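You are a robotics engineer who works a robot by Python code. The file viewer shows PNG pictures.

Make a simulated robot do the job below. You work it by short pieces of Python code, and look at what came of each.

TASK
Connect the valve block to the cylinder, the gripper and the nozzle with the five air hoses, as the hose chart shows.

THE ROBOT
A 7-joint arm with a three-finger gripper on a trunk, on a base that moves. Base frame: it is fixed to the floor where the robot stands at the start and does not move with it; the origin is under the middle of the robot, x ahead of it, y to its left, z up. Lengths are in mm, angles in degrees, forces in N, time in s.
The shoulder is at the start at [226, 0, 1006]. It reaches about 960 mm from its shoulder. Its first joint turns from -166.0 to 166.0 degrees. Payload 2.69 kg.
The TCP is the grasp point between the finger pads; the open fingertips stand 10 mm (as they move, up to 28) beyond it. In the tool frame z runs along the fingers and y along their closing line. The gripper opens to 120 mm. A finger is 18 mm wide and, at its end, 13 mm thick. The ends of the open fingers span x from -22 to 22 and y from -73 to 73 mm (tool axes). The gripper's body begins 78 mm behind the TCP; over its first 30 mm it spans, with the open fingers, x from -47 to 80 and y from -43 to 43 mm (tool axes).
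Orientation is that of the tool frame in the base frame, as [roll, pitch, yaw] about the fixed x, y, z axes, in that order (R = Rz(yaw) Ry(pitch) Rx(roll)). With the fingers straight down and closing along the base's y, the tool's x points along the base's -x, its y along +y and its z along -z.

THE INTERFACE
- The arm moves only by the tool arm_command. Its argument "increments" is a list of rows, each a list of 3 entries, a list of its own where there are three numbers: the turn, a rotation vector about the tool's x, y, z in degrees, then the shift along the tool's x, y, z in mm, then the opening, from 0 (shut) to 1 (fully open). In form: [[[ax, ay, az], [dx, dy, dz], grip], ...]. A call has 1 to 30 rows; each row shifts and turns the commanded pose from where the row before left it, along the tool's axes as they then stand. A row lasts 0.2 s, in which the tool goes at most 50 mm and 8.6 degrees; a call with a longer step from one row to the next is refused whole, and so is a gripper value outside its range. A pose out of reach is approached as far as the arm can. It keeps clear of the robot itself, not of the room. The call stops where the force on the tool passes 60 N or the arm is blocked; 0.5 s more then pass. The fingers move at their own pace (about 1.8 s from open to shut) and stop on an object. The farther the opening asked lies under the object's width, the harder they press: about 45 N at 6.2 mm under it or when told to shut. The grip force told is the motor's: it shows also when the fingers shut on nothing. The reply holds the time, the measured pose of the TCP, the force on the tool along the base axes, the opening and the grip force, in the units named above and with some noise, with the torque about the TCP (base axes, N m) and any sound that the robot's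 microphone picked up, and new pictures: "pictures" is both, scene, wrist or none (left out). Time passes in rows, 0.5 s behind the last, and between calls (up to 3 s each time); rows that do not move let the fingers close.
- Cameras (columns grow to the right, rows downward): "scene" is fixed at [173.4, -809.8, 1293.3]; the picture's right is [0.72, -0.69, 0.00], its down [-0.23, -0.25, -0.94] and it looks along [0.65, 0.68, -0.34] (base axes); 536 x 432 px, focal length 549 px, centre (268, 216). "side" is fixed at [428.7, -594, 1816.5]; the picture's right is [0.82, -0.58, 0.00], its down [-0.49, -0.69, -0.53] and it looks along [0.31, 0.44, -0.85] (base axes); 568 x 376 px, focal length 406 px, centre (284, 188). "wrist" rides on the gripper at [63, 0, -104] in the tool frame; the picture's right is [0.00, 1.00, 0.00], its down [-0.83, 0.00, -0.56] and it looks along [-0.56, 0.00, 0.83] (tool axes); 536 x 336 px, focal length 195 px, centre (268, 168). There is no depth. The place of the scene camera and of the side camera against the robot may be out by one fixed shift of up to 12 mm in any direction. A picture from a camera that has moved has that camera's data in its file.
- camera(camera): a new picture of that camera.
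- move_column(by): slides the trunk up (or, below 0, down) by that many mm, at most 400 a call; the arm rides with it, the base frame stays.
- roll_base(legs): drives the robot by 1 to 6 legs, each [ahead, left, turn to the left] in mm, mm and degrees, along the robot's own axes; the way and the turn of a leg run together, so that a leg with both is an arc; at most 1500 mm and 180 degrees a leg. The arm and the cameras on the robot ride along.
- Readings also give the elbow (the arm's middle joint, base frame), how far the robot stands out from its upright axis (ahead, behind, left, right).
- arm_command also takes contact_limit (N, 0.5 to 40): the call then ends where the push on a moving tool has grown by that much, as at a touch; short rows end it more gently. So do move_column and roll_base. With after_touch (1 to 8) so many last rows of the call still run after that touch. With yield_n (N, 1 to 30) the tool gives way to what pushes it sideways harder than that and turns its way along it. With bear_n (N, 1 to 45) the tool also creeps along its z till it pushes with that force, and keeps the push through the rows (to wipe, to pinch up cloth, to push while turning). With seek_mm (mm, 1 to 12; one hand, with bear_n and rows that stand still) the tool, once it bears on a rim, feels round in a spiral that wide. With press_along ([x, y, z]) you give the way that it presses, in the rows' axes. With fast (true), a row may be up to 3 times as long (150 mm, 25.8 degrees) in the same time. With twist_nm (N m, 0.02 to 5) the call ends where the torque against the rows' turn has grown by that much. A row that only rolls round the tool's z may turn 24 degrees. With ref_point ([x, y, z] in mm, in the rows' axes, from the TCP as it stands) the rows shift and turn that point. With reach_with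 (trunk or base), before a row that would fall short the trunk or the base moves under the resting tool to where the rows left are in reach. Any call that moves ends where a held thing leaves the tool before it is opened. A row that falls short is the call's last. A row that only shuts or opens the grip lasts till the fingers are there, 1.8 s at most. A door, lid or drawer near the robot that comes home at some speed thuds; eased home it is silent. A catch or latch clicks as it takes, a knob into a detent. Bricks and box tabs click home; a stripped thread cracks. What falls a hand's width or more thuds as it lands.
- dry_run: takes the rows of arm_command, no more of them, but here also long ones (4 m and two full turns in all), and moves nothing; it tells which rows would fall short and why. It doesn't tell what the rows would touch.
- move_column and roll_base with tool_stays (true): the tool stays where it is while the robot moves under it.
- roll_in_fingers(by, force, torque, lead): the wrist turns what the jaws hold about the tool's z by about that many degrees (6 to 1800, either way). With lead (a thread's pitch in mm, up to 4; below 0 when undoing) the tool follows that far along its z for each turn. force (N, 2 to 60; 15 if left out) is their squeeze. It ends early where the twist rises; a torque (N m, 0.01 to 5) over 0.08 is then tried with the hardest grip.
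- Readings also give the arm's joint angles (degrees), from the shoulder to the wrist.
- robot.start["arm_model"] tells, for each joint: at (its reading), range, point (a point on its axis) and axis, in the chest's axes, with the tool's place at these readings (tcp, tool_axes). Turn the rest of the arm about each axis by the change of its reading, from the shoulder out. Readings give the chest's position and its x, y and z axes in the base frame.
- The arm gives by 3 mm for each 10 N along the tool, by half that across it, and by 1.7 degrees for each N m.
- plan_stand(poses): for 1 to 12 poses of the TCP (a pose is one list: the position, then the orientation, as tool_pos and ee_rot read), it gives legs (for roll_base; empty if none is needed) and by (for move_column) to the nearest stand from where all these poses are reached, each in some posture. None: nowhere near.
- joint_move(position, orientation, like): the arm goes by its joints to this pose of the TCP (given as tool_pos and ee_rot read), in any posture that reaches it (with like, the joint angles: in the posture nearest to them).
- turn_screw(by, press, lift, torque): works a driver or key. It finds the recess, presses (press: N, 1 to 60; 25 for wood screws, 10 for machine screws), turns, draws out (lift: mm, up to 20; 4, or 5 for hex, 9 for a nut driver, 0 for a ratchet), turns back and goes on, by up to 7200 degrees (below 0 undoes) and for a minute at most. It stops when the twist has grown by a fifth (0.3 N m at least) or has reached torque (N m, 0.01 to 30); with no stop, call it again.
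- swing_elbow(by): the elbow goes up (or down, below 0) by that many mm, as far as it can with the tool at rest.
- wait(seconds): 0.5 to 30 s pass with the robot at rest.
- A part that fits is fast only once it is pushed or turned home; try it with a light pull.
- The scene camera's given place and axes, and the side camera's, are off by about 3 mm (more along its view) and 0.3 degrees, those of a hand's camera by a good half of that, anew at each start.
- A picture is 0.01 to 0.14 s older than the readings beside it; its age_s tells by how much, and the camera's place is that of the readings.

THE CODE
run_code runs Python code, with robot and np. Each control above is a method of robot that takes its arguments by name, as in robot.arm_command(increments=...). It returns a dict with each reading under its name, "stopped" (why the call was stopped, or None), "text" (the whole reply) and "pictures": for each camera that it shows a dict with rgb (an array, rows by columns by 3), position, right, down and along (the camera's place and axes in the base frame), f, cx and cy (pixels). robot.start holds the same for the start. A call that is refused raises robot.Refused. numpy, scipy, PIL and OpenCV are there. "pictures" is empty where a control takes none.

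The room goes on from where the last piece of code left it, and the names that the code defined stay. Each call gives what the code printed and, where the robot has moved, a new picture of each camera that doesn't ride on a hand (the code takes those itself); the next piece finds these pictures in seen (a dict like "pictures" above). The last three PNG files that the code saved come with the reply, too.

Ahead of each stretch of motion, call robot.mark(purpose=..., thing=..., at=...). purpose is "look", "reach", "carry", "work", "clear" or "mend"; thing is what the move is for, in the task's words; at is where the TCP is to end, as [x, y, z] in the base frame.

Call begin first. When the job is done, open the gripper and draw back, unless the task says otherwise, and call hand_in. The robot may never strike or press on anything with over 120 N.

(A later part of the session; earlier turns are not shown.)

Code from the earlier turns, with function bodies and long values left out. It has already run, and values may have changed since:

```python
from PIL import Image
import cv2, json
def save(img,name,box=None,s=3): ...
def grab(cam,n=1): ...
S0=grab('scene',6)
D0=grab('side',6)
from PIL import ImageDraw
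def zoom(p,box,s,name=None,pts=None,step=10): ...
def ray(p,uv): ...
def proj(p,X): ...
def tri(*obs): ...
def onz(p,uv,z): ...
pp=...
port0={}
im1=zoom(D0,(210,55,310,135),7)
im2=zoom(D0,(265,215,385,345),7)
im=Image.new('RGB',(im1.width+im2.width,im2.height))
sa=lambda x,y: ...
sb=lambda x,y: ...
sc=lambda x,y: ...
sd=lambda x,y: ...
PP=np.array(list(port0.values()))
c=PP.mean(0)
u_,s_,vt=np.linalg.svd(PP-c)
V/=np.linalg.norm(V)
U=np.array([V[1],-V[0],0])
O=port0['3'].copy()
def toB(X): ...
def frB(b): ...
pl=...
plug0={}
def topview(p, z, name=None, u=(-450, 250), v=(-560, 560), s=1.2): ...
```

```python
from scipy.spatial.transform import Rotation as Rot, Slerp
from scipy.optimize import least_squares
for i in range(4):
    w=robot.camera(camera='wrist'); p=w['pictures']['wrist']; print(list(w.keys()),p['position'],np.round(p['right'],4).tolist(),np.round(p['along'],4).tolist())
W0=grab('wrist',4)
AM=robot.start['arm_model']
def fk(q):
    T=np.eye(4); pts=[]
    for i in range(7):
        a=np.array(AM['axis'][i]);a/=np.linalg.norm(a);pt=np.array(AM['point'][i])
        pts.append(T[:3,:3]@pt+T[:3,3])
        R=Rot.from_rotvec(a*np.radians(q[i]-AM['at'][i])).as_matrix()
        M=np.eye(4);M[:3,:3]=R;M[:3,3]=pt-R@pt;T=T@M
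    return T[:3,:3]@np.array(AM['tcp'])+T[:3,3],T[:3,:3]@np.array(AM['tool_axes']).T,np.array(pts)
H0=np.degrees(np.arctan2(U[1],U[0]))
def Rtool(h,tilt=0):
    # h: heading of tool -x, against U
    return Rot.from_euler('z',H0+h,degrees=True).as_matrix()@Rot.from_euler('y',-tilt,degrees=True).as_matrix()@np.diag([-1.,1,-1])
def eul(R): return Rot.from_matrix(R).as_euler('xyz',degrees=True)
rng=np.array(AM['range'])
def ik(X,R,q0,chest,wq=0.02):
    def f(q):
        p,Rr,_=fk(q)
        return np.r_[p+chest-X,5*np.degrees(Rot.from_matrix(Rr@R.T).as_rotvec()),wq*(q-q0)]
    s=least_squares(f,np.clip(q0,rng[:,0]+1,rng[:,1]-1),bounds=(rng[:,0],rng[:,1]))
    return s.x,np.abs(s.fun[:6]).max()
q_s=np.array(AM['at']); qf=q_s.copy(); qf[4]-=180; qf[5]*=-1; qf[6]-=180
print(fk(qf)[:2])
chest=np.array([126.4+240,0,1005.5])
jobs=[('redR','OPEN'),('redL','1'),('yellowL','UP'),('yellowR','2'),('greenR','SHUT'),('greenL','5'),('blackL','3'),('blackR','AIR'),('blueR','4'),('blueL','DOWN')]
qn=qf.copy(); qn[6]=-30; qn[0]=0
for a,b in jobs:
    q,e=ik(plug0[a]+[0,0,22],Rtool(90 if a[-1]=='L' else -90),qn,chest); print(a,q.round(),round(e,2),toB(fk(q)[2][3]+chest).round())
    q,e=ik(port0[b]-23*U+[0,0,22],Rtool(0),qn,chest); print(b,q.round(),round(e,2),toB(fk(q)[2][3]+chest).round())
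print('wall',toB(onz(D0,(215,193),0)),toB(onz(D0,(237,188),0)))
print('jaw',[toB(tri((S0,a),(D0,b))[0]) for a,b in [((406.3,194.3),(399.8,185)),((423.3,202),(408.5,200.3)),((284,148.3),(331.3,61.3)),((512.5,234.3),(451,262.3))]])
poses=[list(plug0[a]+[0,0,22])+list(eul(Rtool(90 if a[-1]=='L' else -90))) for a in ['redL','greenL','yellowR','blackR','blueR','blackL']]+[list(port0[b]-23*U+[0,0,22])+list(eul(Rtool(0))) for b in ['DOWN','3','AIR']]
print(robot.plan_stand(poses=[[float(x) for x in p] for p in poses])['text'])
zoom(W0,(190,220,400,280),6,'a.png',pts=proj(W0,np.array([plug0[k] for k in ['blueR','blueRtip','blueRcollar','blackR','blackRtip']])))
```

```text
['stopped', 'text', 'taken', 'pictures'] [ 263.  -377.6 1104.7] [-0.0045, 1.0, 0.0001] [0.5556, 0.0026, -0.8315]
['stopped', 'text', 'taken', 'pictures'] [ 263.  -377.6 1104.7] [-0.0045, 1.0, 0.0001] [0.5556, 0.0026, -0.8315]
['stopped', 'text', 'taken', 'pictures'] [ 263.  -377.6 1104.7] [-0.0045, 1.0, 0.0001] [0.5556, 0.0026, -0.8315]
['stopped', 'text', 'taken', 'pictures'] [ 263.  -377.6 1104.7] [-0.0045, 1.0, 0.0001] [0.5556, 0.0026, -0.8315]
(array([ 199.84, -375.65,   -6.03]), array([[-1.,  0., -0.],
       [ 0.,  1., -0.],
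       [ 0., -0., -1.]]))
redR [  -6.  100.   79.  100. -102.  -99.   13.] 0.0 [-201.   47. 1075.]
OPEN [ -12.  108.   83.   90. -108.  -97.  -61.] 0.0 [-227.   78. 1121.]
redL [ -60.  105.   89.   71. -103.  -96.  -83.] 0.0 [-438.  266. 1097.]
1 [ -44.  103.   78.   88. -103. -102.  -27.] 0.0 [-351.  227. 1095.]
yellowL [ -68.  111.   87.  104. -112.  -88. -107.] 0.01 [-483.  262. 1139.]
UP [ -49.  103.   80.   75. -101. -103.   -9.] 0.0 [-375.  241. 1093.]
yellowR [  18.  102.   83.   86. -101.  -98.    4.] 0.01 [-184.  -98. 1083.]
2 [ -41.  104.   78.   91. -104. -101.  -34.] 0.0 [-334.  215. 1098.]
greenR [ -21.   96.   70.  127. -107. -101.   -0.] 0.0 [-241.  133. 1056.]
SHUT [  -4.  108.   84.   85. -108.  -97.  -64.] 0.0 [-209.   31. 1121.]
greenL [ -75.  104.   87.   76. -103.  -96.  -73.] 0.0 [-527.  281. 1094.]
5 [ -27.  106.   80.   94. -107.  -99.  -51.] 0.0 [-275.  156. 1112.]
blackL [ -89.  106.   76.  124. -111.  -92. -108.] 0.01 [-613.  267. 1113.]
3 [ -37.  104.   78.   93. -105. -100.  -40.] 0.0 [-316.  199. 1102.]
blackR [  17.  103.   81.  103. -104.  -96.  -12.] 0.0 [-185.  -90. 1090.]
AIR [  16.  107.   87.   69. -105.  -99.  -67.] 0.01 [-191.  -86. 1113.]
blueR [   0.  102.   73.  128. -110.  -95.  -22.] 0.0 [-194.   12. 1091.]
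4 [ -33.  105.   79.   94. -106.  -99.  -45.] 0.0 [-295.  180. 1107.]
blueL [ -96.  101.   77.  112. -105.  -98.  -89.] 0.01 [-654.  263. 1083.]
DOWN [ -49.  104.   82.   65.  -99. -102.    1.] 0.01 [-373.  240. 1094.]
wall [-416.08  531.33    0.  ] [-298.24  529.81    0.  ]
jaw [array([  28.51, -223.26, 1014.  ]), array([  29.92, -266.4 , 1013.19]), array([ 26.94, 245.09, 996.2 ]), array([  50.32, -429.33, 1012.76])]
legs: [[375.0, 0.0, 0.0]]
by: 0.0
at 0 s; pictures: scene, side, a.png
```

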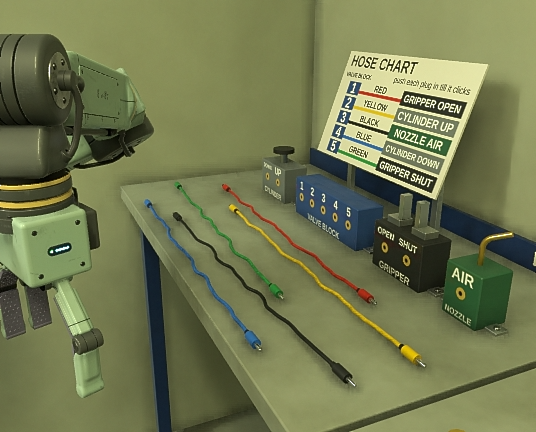

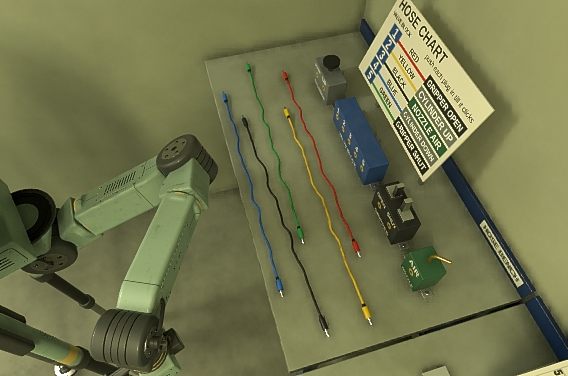

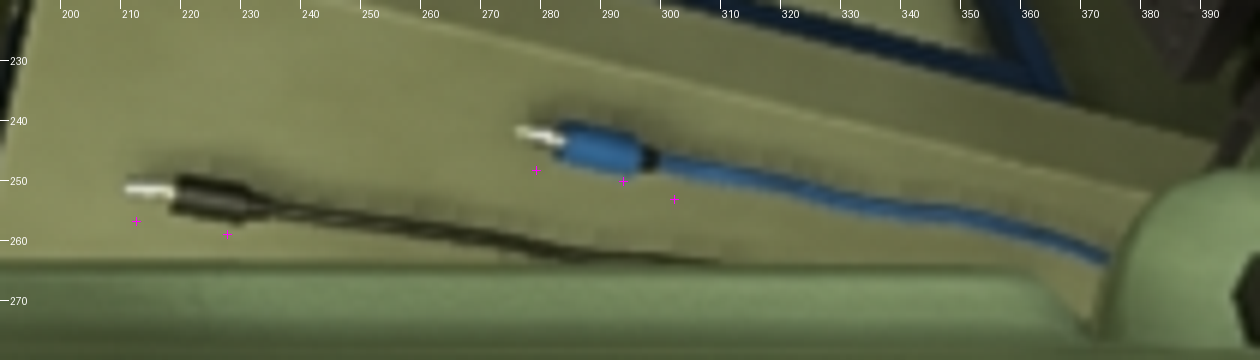

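```python
Xg=plug0['redR']+9*V+np.array([-4,-6,130])
q1,e=ik(Xg,Rtool(-90),np.array([-6,105,75,100,-105,-99,13.]),chest); print(q1,e)
p0=fk(q_s)[0];p1=fk(q1)[0]
for t in np.linspace(0,1,11):
    p,R,pts=fk(q_s+(q1-q_s)*t); d=p1-p0; s=np.clip((p-p0)@d/(d@d),0,1)
    print(round(t,1),toB(p+chest),toB(pts[5]+chest),round(np.linalg.norm(p-p0-s*d)))
zoom(W0,(330,105,480,250),7,'a.png'); zoom(W0,(70,120,200,250),7,'b.png')
```

```text
[  -4.14  109.08   72.31   91.65 -110.41 -106.12   15.79] 0.0010184512856604895
0.0 [-318.51 -392.05  999.4 ] [-318.42 -392.01 1234.8 ] 0
0.1 [-391.47 -442.01 1029.06] [-294.79 -389.03 1237.05] 93
0.2 [-429.4  -494.9  1104.41] [-271.   -384.42 1239.01] 184
0.3 [-408.5  -544.21 1198.12] [-247.17 -378.16 1240.69] 266
0.4 [-327.59 -578.89 1274.09] [-223.41 -370.24 1242.1 ] 332
0.5 [-209.37 -588.25 1302.6 ] [-199.85 -360.65 1243.25] 376
0.6 [ -91.42 -566.96 1272.91] [-176.59 -349.4  1244.13] 368
0.7 [ -10.74 -517.41 1197.56] [-153.77 -336.49 1244.76] 306
0.8 [  11.33 -448.06 1106.89] [-131.49 -321.94 1245.13] 212
0.9 [ -22.77 -369.11 1035.95] [-109.88 -305.79 1245.27] 108
1.0 [ -88.98 -288.1  1009.77] [ -89.05 -288.07 1245.17] 0
at 0 s; pictures: a.png, b.png
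```

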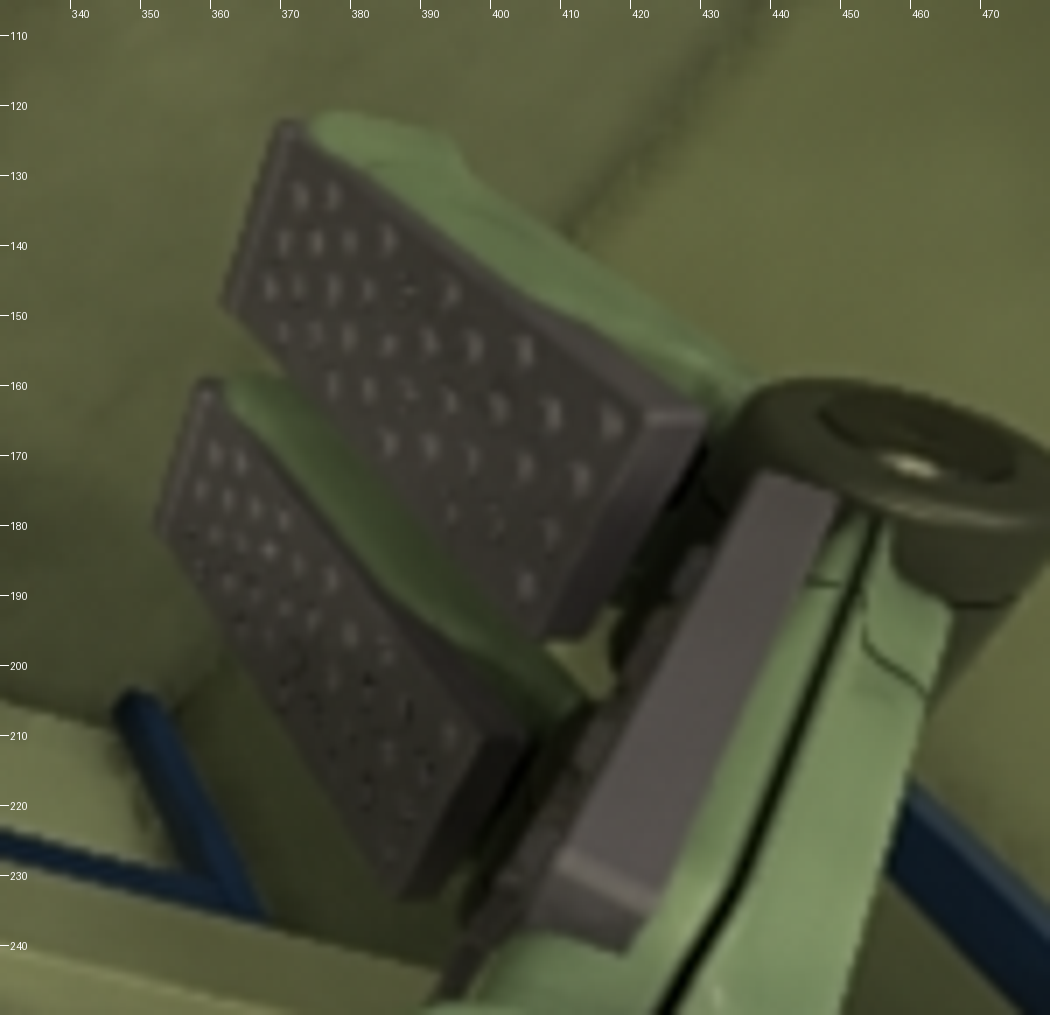

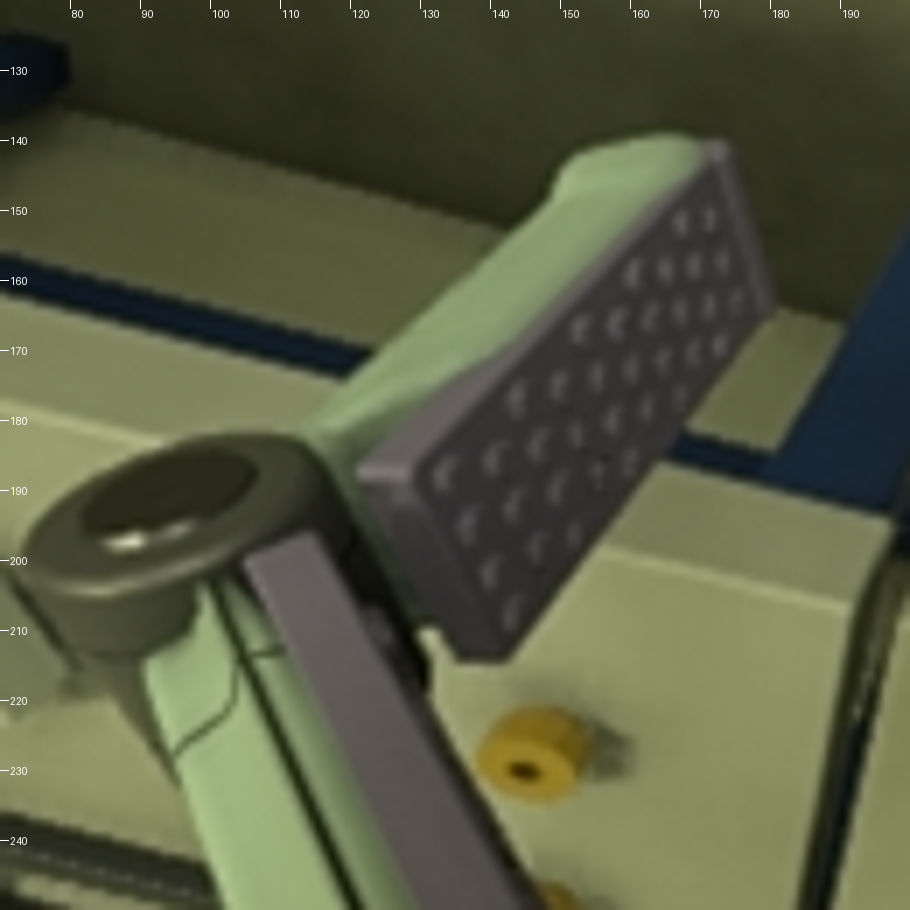

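```python
def pose_of(r): return np.array(r['tool_pos'],float),Rot.from_euler('xyz',r['ee_rot'],degrees=True).as_matrix()
p,R=pose_of(robot.start)
def cam_in_tool(W,p,R): return dict(W,position=R.T@(W['position']-p),right=R.T@W['right'],down=R.T@W['down'],along=R.T@W['along'])
C0=cam_in_tool(W0,p,R); print({k:np.round(v,4).tolist() for k,v in C0.items() if k!='rgb'})
def ony(p,uv,y):
    o,d=ray(p,uv);return o+d*(y-o[1])/d[1]
cor={'A':[(370.3,122.3),(361.7,148.5),(421.7,164),(406,196.5)],'B':[(358.7,159.3),(352,180),(398.5,210),(386.5,233)],'T':[(173.6,140.3),(181,164.5),(129,187.5),(142.5,214.5)]}
for k,v in cor.items():
    print(k,[ony(C0,uv,-60 if k=='T' else 60) for uv in v])
# fingertips in the scene picture
pts=np.array([[x,y,10] for x,y in [(9,-60),(-9,-60),(9,-73),(-9,-73),(22,60),(4,60),(-4,60),(-22,60)]])@R.T+p
zoom(S0,(0,260,130,410),7,'a.png',pts=proj(S0,pts))
```

```text
{'position': [62.4, -1.8164, -105.2033], 'right': [0.0045, 1.0, 0.0016], 'down': [-0.8315, 0.0047, -0.5556], 'along': [-0.5556, 0.0011, 0.8315], 'f': 194.7, 'cx': 268.0, 'cy': 168.0, 'age_s': 0.022}
A [array([20.28, 60.  ,  8.06]), array([ 2.09, 60.  ,  8.69]), array([ 20.56,  60.  , -39.18]), array([  3.76,  60.  , -39.84])]
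B [array([-5.98, 60.  ,  8.3 ]), array([-23.98,  60.  ,   8.75]), array([ -4.89,  60.  , -39.68]), array([-21.57,  60.  , -39.78])]
T [array([  9.61, -60.  ,   4.08]), array([ -8.43, -60.  ,   4.53]), array([  9.95, -60.  , -41.92]), array([ -6.18, -60.  , -42.  ])]
at 0 s; pictures: a.png
```

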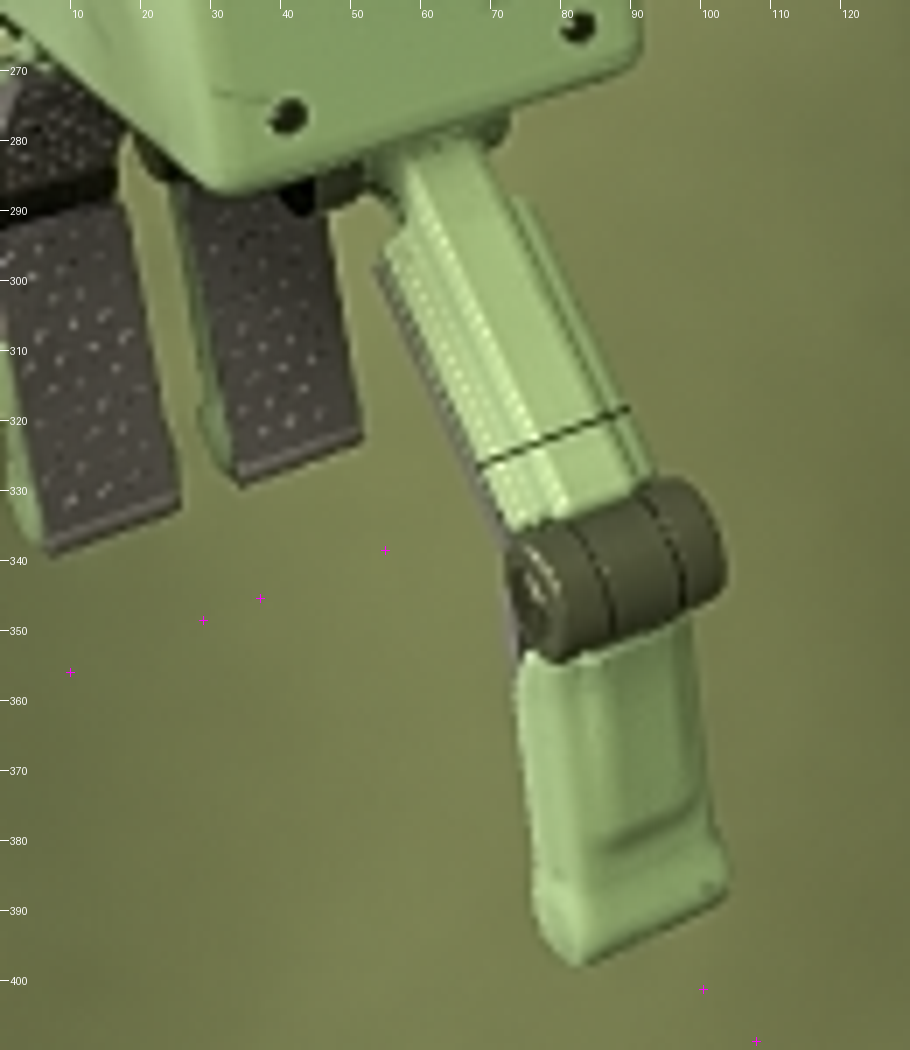

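```python
LOG=[]; last=robot.start
def L(x): return [float(a) for a in x]
def show(r,tag=''):
    global last
    last=r; LOG.append((tag,{k:v for k,v in r.items() if k!='pictures'}))
    p,R=pose_of(r); F=np.array(r['ft_force'])
    known=('time','tool_pos','ee_rot','ft_force','moment','opening','grip_force','joint angles','elbow','trunk travel','robot x','stands out','chest')
    extra=[l for l in r['text'].split('\n') if not l.startswith(known)]
    h=np.degrees(np.arctan2(-R[:,0]@V,-R[:,0]@U))
    print(tag,'t',r['time'],'B',toB(p),'h %.1f'%h,'z-axis',np.degrees([R[:,2]@U,R[:,2]@V]),'F(uvz)',np.array([F@U,F@V,F[2]]),'open',r['opening'],'gf',r['grip_force'],'q',np.round(r['joint angles']),'STOP' if r['stopped'] else '',r['stopped'] or '',extra)
    return r
Xg=plug0['redR']+9*V+np.array([-60,0,120])
q1,e=ik(Xg,Rtool(-90),np.array([-2,108,70,100,-108,-100,10.]),chest); print(q1,e)
robot.mark(purpose='reach',thing='red hose, right plug',at=L(plug0['redR']+9*V+[-4,-6,10]))
try:
    r=robot.joint_move(position=L(Xg-[240,0,0]),orientation=L(eul(Rtool(-90))),like=L(q1)); show(r,'flip')
except robot.Refused as e: print('refused',e)
```

```text
[  -5.1   108.67   70.27  101.56 -112.96 -104.43    6.54] 0.00038116338487270696
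flip t 5.2 B [-369.72 -380.03 1000.2 ] h -90.1 z-axis [-0.1  0. ] F(uvz) [-0.72 -0.67  0.5 ] open 119.8 gf 0.1 q [  -5.  110.   71.  101. -114. -104.    7.]   []
at 5 s; pictures: scene, side
```

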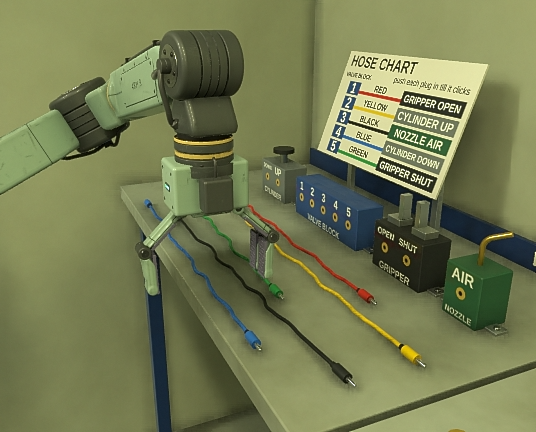

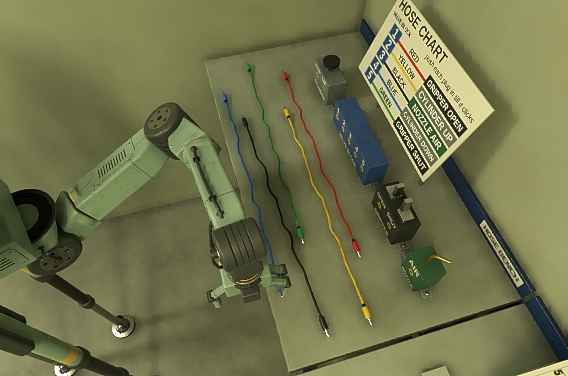

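```python
VIEWS={'0':dict(W=W0,S=S0,D=D0,r=robot.start)}
def snap(tag,n=3,fixed=True):
    v=dict(W=grab('wrist',n),r=last)
    if fixed: v['S']=grab('scene',n); v['D']=grab('side',n)
    VIEWS[tag]=v; return v
v=snap('1'); zoom(v['W'],(0,0,536,336),2.4,'a.png',step=20)
r=robot.roll_base(legs=[[240,0,0]]); show(r,'roll'); print(r['text'])
v=snap('2'); zoom(v['W'],(0,0,536,336),2.4,'b.png',step=20)
for t in '12':
    C=cam_in_tool(VIEWS[t]['W'],*pose_of(VIEWS[t]['r'])); print({k:np.round(x,4).tolist() for k,x in C.items() if k!='rgb'})
print({k:x for k,x in v['S'].items() if k!='rgb'},{k:x for k,x in v['D'].items() if k!='rgb'})
```

```text
roll t 7.2 B [-145.8  -302.08 1000.1 ] h -90.1 z-axis [-0.1  0.1] F(uvz) [-0.1   0.28  0.5 ] open 119.8 gf 0.0 q [  -5.  110.   71.  101. -114. -104.    7.]   []
time: 7.2
tool_pos: [758.9, -347.6, 1000.1]
ee_rot: [-179.9, -0.1, 70.7]
ft_force: [0.0, 0.3, 0.5]
moment: [-0.01, 0.02, 0.0]
opening: 119.8
grip_force: 0.0
joint angles: [-5.4, 109.6, 71.0, 101.4, -113.7, -103.7, 7.2]
elbow: [800.6, -0.1, 1137.0]
trunk travel left (down, up): [-582.0, 31.0]
robot x, y, heading: [239.1, -4.3, -0.1]
stands out: [631.0, 306.0, 306.0, 397.0]
chest position: [363.6, -0.4, 1005.8]
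chest axes: [[1.0, 0.0, -0.0003], [0.0, 1.0, 0.0], [0.0003, 0.0, 1.0]]
{'position': [61.4451, -0.5091, -104.3993], 'right': [0.0041, 0.9999, -0.0016], 'down': [-0.8319, 0.0025, -0.5549], 'along': [-0.555, 0.0036, 0.8319], 'f': 194.7, 'cx': 268.0, 'cy': 168.0, 'age_s': 0.02}
{'position': [62.2632, -0.201, -103.5913], 'right': [0.0024, 1.0, -0.001], 'down': [-0.8303, 0.0014, -0.5574], 'along': [-0.5573, 0.0022, 0.8303], 'f': 194.7, 'cx': 268.0, 'cy': 168.0, 'age_s': 0.03}
{'position': array([ 173.4, -809.8, 1293.3]), 'right': array([ 0.72, -0.69,  0.  ]), 'down': array([-0.23, -0.25, -0.94]), 'along': array([ 0.65,  0.68, -0.34]), 'f': 548.6, 'cx': 268.0, 'cy': 216.0, 'age_s': 0.082} {'position': array([ 428.7, -594. , 1816.5]), 'right': array([ 0.82, -0.58,  0.  ]), 'down': array([-0.49, -0.69, -0.53]), 'along': array([ 0.31,  0.44, -0.85]), 'f': 405.9, 'cx': 284.0, 'cy': 188.0, 'age_s': 0.08}
at 7 s; pictures: scene, side, a.png, b.png
```

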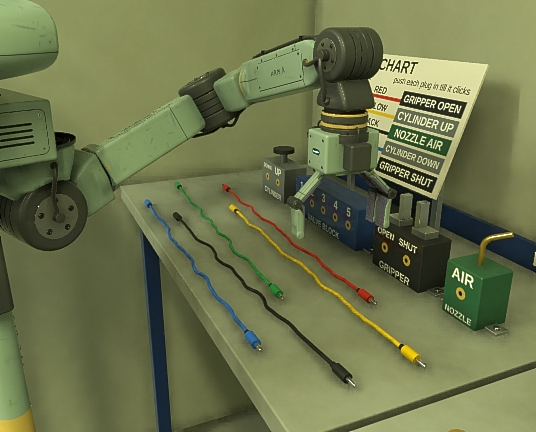

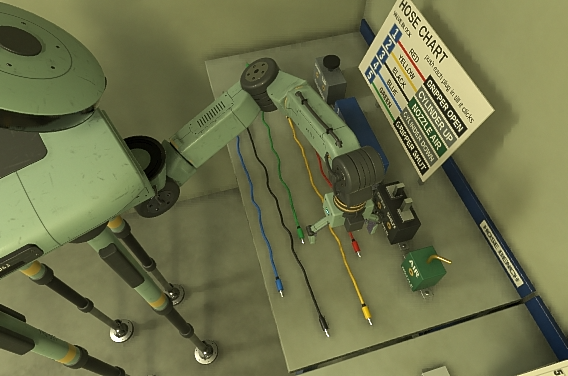

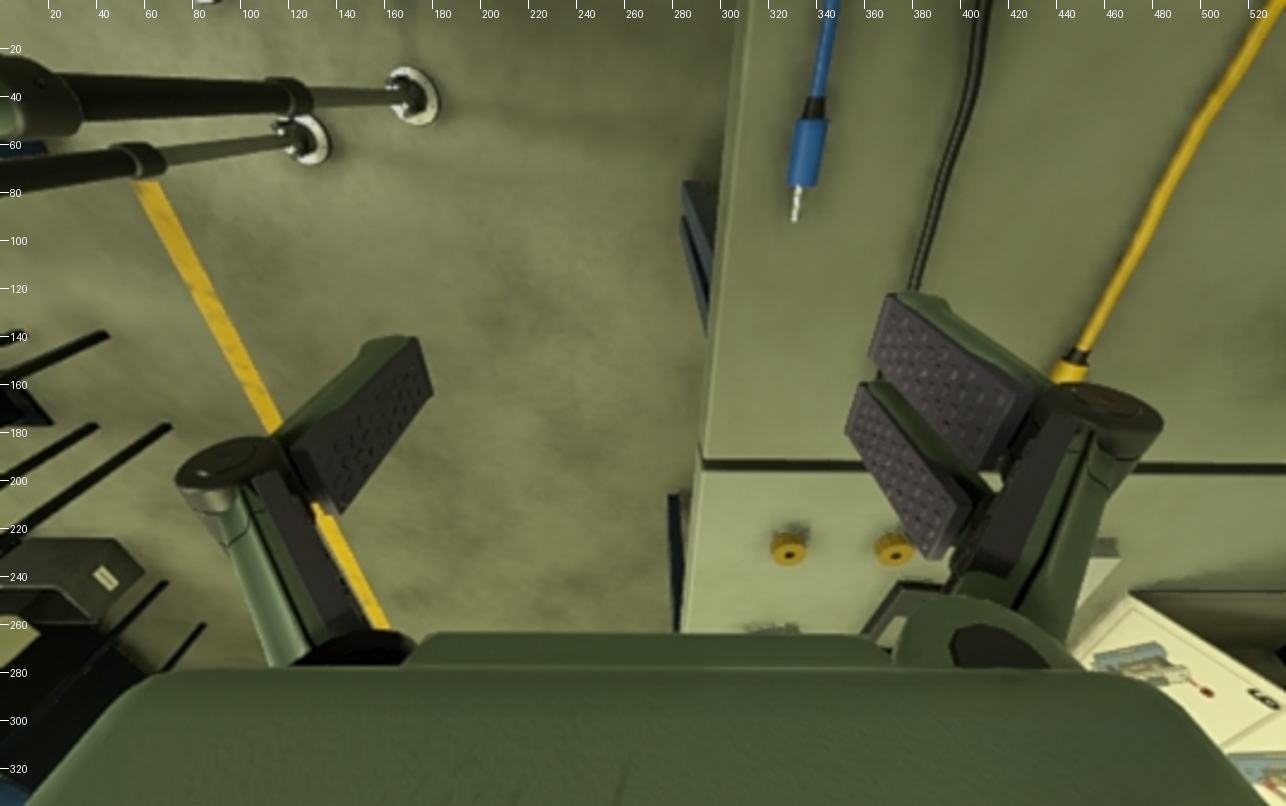

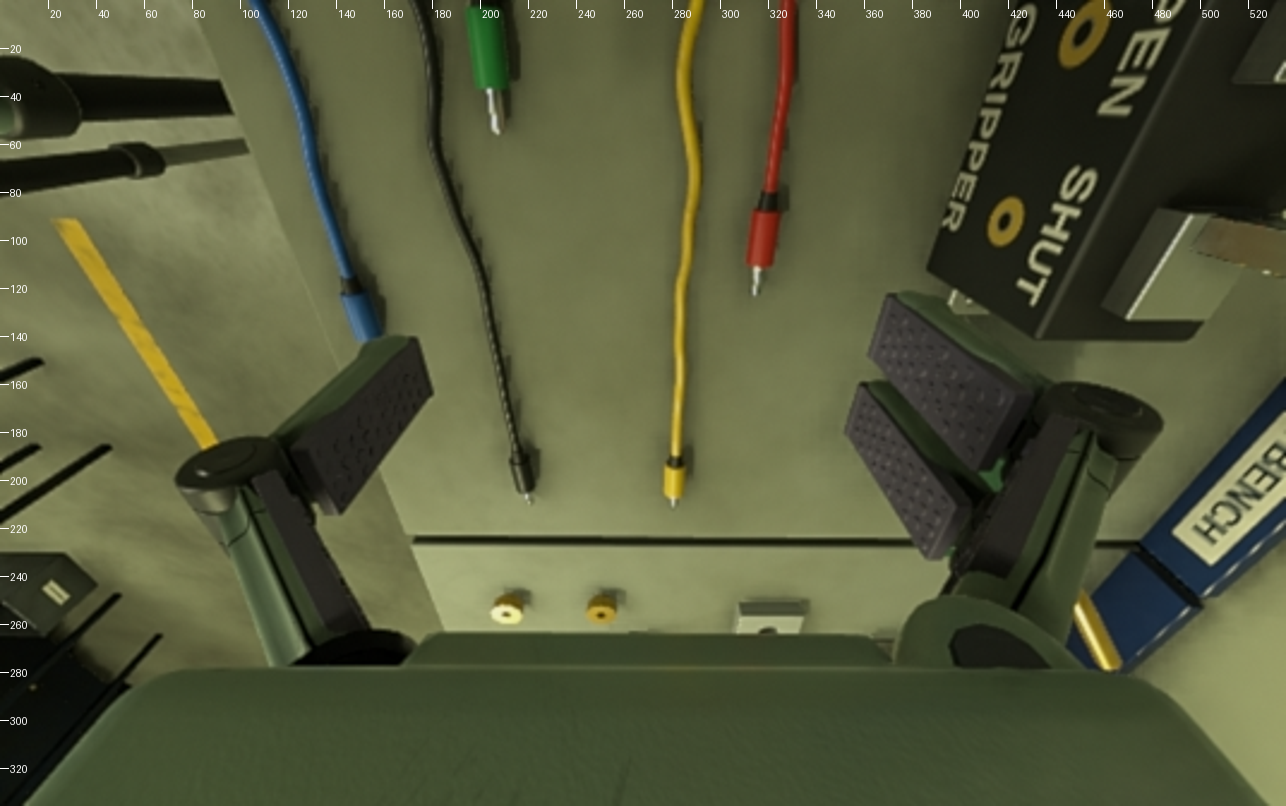

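```python
def sheet(items,name,cols=4):
    w=max(i.width for i in items);h=max(i.height for i in items)
    im=Image.new('RGB',(w*min(cols,len(items)),h*((len(items)+cols-1)//cols)))
    for k,i in enumerate(items): im.paste(i,((k%cols)*w,(k//cols)*h))
    im.save(name)
W1=VIEWS['1']['W'];W2=VIEWS['2']['W']
sheet([zoom(W1,(315,35,355,100),8),zoom(W1,(425,120,465,185),8),zoom(W2,(185,0,225,65),8),zoom(W2,(295,70,335,135),8),zoom(W2,(130,95,170,160),8),zoom(W2,(260,170,300,235),8),zoom(W2,(400,60,440,125),8),zoom(W2,(430,0,470,65),8)],'a.png')
sheet([zoom(VIEWS['1']['S'],(125,220,285,305),7),zoom(VIEWS['2']['S'],(270,170,430,255),7)],'b.png',1)
```

```text
at 7 s; pictures: a.png, b.png
```

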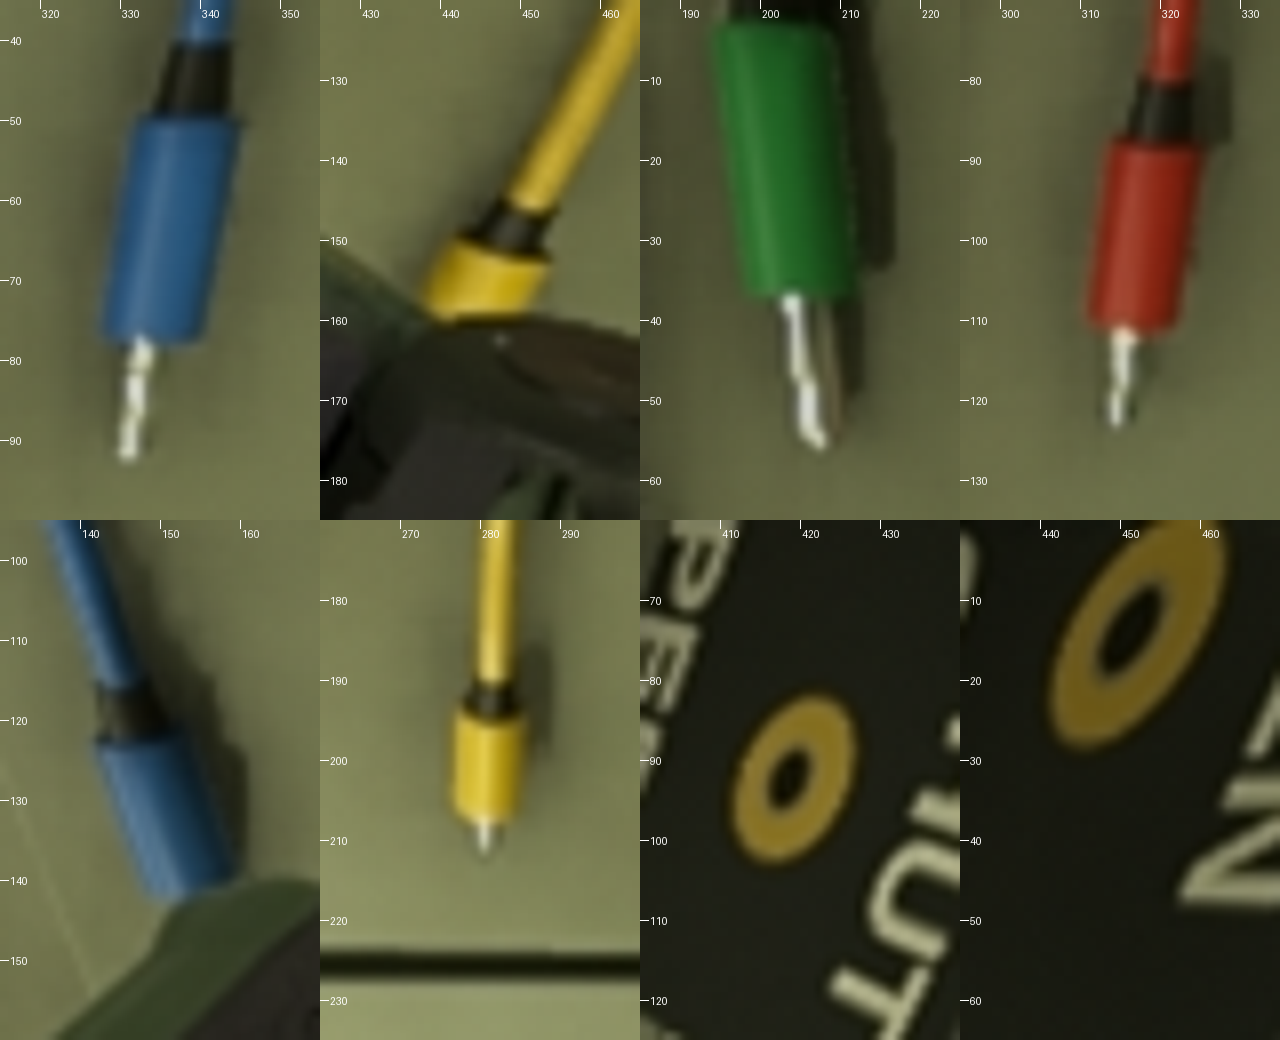

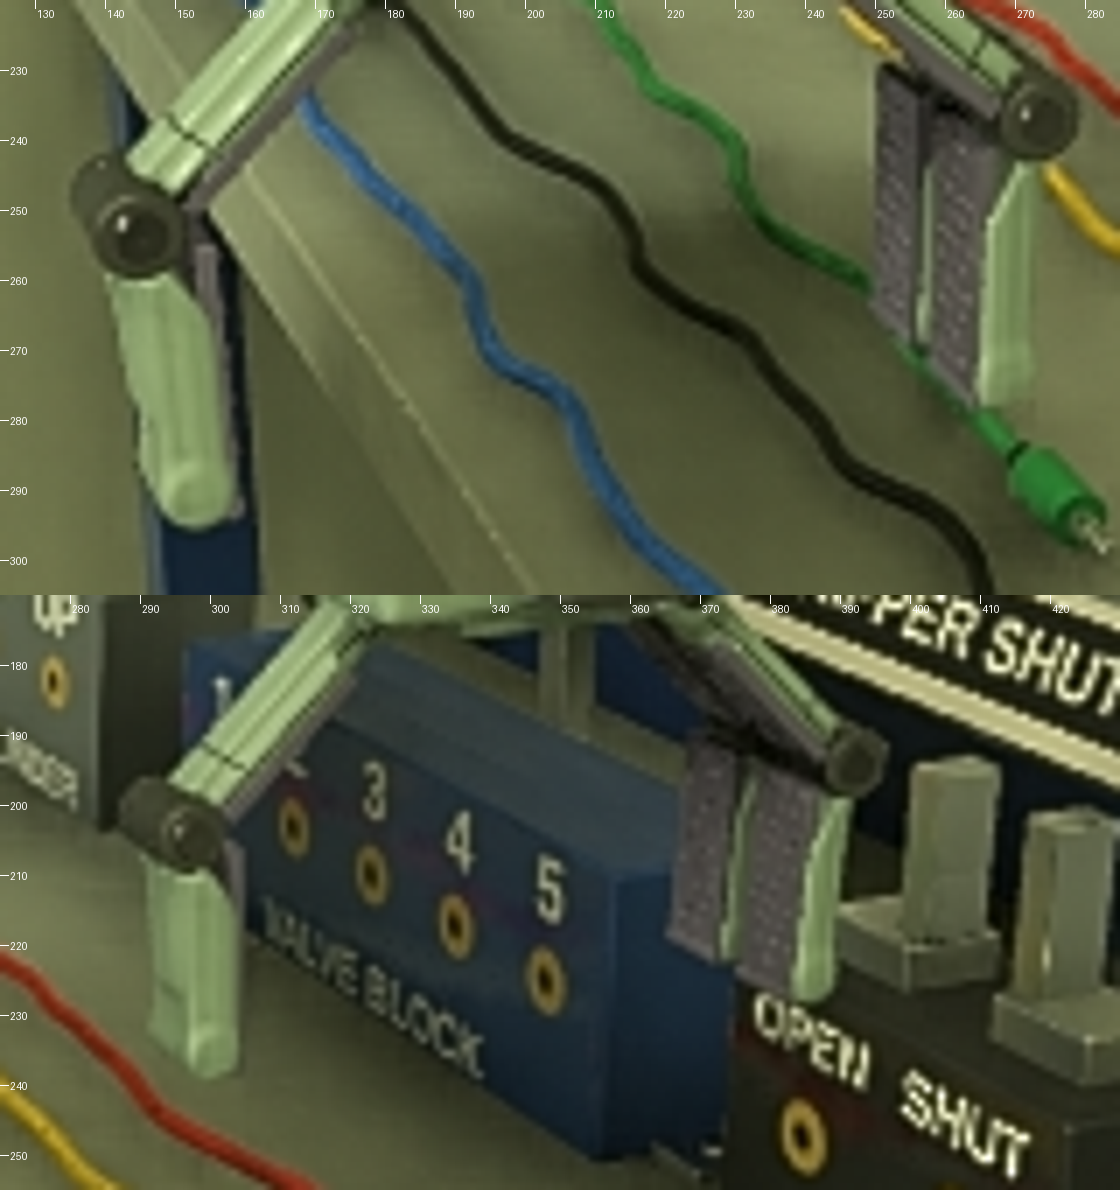

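```python
def camR(c): 
    M=np.stack([c['right'],c['down'],c['along']],1); u,s,vt=np.linalg.svd(M); return u@vt
def mk(c,pos,R): return dict(c,position=pos,right=R[:,0],down=R[:,1],along=R[:,2])
def adj(c,x):
    R=camR(c); return mk(c,c['position']+R@x[:3],R@Rot.from_rotvec(np.radians(x[3:6])).as_matrix())
def mount():
    ps=[];Rs=[]
    for v in VIEWS.values():
        C=cam_in_tool(v['W'],*pose_of(v['r'])); ps.append(C['position']); Rs.append(camR(C))
    return np.mean(ps,0),Rot.from_matrix(np.array(Rs)).mean().as_matrix()
Mp,MR=mount(); print(Mp)
def tool_of(W):
    R=camR(W)@MR.T; return W['position']-R@Mp,R
OBS=[] # (cam, view, point, uv, sigma)
for k,(a,b) in pp.items(): OBS+=[('S','0',k,a,.25),('D','0',k,b,.25)]
for k in ['blueR','blackR','greenR','yellowR','redR']: OBS+=[('S','0',k,pl[k][0],.4),('D','0',k,pl[k][1],.3)]
OBS+=[('W','0','blueR',(289.7,244.8),.5),('W','0','blackR',(225.4,253),.6),('W','1','blueR',(336.3,63.9),.4),('W','2','greenR',(203.5,20.5),.5),('W','2','redR',(318,100),.4),('W','2','yellowR',(281,200.8),.4),('W','2','SHUT',(419,92.4),.3),('W','2','OPEN',(451.6,14),.4),('W','2','blueR',(151,132),.7),('W','2','blackR',(217.8,199.5),.8)]
PADO=[('S','0',(22,60),(6.8,339)),('S','0',(4,60),(26,332)),('S','0',(-4,60),(33.8,329.3)),('S','0',(-22,60),(52,322.5)),('S','1',(-22,60),(263,278)),('S','1',(-9,-60),(159.8,293.5)),('S','2',(-22,60),(382.5,228)),('S','2',(22,60),(365.3,218.3))]
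padx={'A':(22,4),'B':(-4,-22),'T':(9,-9)}
def BA(verbose=True):
    names=sorted({o[2] for o in OBS}); X0=np.array([{**port0,**plug0}[n] for n in names])-[0,0,10]
    def f(x):
        sh=x[18:21]; zt=x[21]; zb=x[22]; P=dict(zip(names,x[28:].reshape(-1,3)))
        S=adj(dict(S0,position=S0['position']+sh),x[0:6]); D=adj(dict(D0,position=D0['position']+sh),x[6:12])
        res=[]
        for c,vw,n,uv,sg in OBS:
            cam=S if c=='S' else D if c=='D' else adj(VIEWS[vw]['W'],x[12:18])
            res+=list((proj(cam,P[n])-uv)/sg)
        for c,vw,xy,uv in PADO:
            p,R=tool_of(VIEWS[vw]['W']); res+=list((proj(S,p+R@[xy[0],xy[1],zt])-uv)/.7)
        C=adj(mk(W0,Mp,MR),x[12:18])
        for k,v in cor.items():
            y=-60 if k=='T' else 60; a,b=padx[k]
            for X,uv in zip([(a-.2,y,zt),(b+.2,y,zt),(a-.8,y,zb),(b+.4,y,zb)],v): res+=list((proj(C,X)-uv)/.8)
        for n in port0:  # ports: level, on one line
            b=toB(P[n]); res+=[(b[2]-x[23])/.1,(b[0]-x[24]-x[25]*b[1]/1000)/.2]
        for n in names:
            if n[-1] in 'RL' and n not in port0: res+=[(P[n][2]-x[26])/.3]
        res+=list(x[:18]/np.array([3,3,5,.3,.3,.3]*2+[1.8,1.8,3,.18,.18,.18]))+list(sh/7)+[x[27],(zt-9.5)/1.0]
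        return np.array(res)
    x0=np.r_[np.zeros(21),10,-39,909,0,0,870,0,X0.ravel()]
    s=least_squares(f,x0); x=s.x
    sd=np.sqrt(np.diag(np.linalg.inv(s.jac.T@s.jac)))
    P=dict(zip(names,x[28:].reshape(-1,3)))
    if verbose:
        print('rms',np.sqrt(np.mean(s.fun**2)),'\nS',x[:6],'\nD',x[6:12],'\nW',x[12:18],sd[12:18],'\nshift',x[18:21],'rest',x[21:27],sd[21:27])
        for i,n in enumerate(names): print(n,toB(P[n]),sd[28+3*i:31+3*i])
        for i,o in enumerate(OBS):
            if np.abs(s.fun[2*i:2*i+2]).max()>1.5: print(o[:3],s.fun[2*i:2*i+2]*o[4])
    return x,P
CX,PT=BA()
def cS(p): return adj(dict(p,position=p['position']+CX[18:21]),CX[0:6])
def cD(p): return adj(dict(p,position=p['position']+CX[18:21]),CX[6:12])
def cW(p): return adj(p,CX[12:18])
def cT(p): return adj(mk(p,Mp,MR),CX[12:18])
print(cT(W0)['position'])
zp=CX[26]
b=toB(PT['redR']);b2=toB(PT['blueR']);b3=toB(PT['greenR'])
sheet([topview(cW(W),zp,None,(b[0]-15,b[0]+15),(b[1]-40,b[1]+40),12) for W,b in [(W2,b),(W1,b2),(W2,b3)]],'a.png',1)
```

```text
[  62.04   -0.84 -104.4 ]
rms 0.6164213107051247 
S [ 0.69  1.04 -0.12 -0.14 -0.09  0.04] 
D [-0.02  1.08  1.68 -0.12 -0.03  0.05] 
W [ 0.23 -1.08  1.72  0.19 -0.13 -0.12] [0.3  0.57 0.81 0.1  0.11 0.08] 
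shift [ -0.69  -6.73 -11.16] rest [  8.93 -37.53 904.84  -0.45   0.53 866.71] [0.92 0.97 1.15 0.98 2.44 1.05]
1 [ -0.39  88.03 904.85] [1.42 1.31 1.15]
2 [ -0.44  39.9  904.85] [1.28 1.16 1.15]
3 [ -0.43  -8.6  904.85] [1.15 1.02 1.15]
4 [ -0.47 -56.83 904.84] [1.03 0.9  1.15]
5 [  -0.54 -104.63  904.84] [0.92 0.8  1.15]
AIR [  -0.7  -408.37  904.84] [0.68 0.54 1.15]
DOWN [ -0.32 272.51 904.84] [2.02 2.05 1.15]
OPEN [  -0.53 -223.47  904.86] [0.66 0.4  1.15]
SHUT [  -0.61 -283.06  904.83] [0.57 0.41 1.15]
UP [ -0.36 211.93 904.85] [1.81 1.78 1.15]
blackR [-226.73 -454.89  866.73] [0.61 0.54 1.07]
blueR [-297.64 -340.66  866.56] [0.41 0.38 1.06]
greenR [-209.13 -225.73  866.54] [0.48 0.45 1.07]
redR [ -87.68 -299.61  866.79] [0.49 0.46 1.08]
yellowR [-124.77 -459.06  866.91] [0.58 0.55 1.07]
('W', '2', 'blackR') [ 0.31 -1.4 ]
[  61.98   -0.61 -102.37]
at 7 s; pictures: a.png
```

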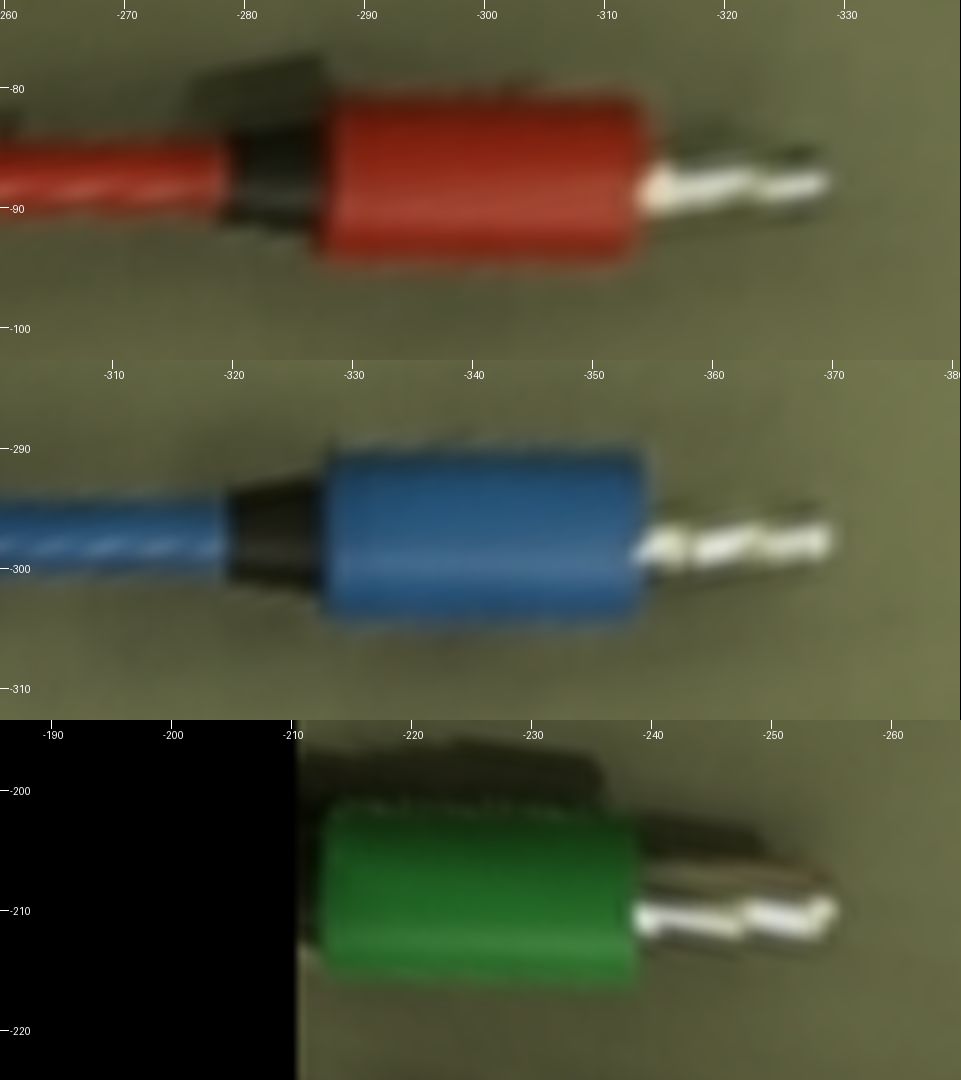

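```python
from scipy.interpolate import BSpline
def now():
    return tool_of(robot.camera(camera='wrist')['pictures']['wrist'])
def head(R): return np.degrees(np.arctan2(-R[:,0]@V,-R[:,0]@U))
GRIP=120.
def sstep(x): x=np.clip(x,0,1); return x*x*(3-2*x)
def trap(t,a=0.25):
    t=np.clip(t,0,1); v=1/(1-a)
    return np.where(t<a,v*t*t/(2*a),np.where(t>1-a,1-v*(1-t)**2/(2*a),v*(t-a/2)))
def to_rows(p0,R0,Ps,Rs,Gs):
    rows=[];p,R=p0,R0
    for P_,R_,g in zip(Ps,Rs,Gs):
        rows.append([L(np.degrees(Rot.from_matrix(R.T@R_).as_rotvec())),L(R.T@(P_-p)),float(np.clip(g/120,0,1))]); p,R=P_,R_
    return rows
def path(ctrl,R1,g1=None,step=40,rot=(0,1),gr=(0,0.7),nmin=3,start=None):
    """B-spline from the present pose by control points (bench frame) to the last one"""
    p0,R0=start or now(); g1=GRIP if g1 is None else g1
    C=np.array([p0]+[frB(c) for c in ctrl]); k=min(2,len(C)-1)
    kn=np.r_[[0]*k,np.linspace(0,1,len(C)-k+1),[1]*k]
    D=BSpline(kn,C,k)(np.linspace(0,1,600)); s=np.r_[0,np.cumsum(np.linalg.norm(np.diff(D,axis=0),axis=1))]+np.arange(600)*1e-9
    h0,h1=head(R0),head(R1); E0=Rtool(h0).T@R0; E1=Rtool(h1).T@R1; sl=Slerp([0,1],Rot.from_matrix([E0,E1]))
    for n in range(nmin,90):
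        t=np.arange(1,n+1)/n; f=trap(t)*s[-1]
        Ps=np.stack([np.interp(f,s,D[:,i]) for i in range(3)],1)
        fr=np.clip(trap((t-rot[0])/(rot[1]-rot[0]),0.15),0,1)
        Rs=[Rtool(h0+(h1-h0)*a)@sl(a).as_matrix() for a in fr]
        Gs=GRIP+(g1-GRIP)*np.clip((t-gr[0])/(gr[1]-gr[0]),0,1)
        rows=to_rows(p0,R0,Ps,Rs,Gs)
        if max(np.linalg.norm(r[1]) for r in rows)<=step and max(np.linalg.norm(r[0]) for r in rows)<=8.4: break
    return rows,Ps
def run(rows,tag='',**kw):
    global GRIP
    for i in range(0,len(rows),30):
        r=robot.arm_command(increments=rows[i:i+30],**kw); GRIP=rows[min(i+29,len(rows)-1)][2]*120; show(r,tag)
        if r['stopped']: break
    p,R=now(); print('   cam-pose',toB(p),'h %.2f'%head(R),np.degrees([R[:,2]@U,R[:,2]@V]))
    return r
rows,Ps=path([(-95,-290,975),(-87.8,-290,918)],Rtool(-89),28,step=22,gr=(0,0.5),nmin=9)
print(len(rows),robot.dry_run(increments=rows)['text'])
robot.mark(purpose='reach',thing='red hose, right plug',at=L(frB([-87.8,-290,889])))
run(rows,'pre')
v=snap('3'); zoom(v['W'],(0,0,536,336),2.4,'a.png',step=20); zoom(v['W'],(208,70,328,230),7,'b.png'); zoom(v['S'],(310,200,420,320),8,'c.png')
```

```text
9 every row is in reach
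pre t 9.6 B [ -87.93 -289.75  917.7 ] h -88.8 z-axis [-0. -0.] F(uvz) [-0.23  0.66  1.1 ] open 28.1 gf 0.1 q [  -6.  102.   79.   99. -104.  -99.   13.]   ["joints allow a turn about the tool's z of: [160.0, -190.0]"]
   cam-pose [ -86.2  -290.21  919.04] h -88.71 [-0.06 -0.03]
at 10 s; pictures: scene, side, a.png, b.png, c.png
```

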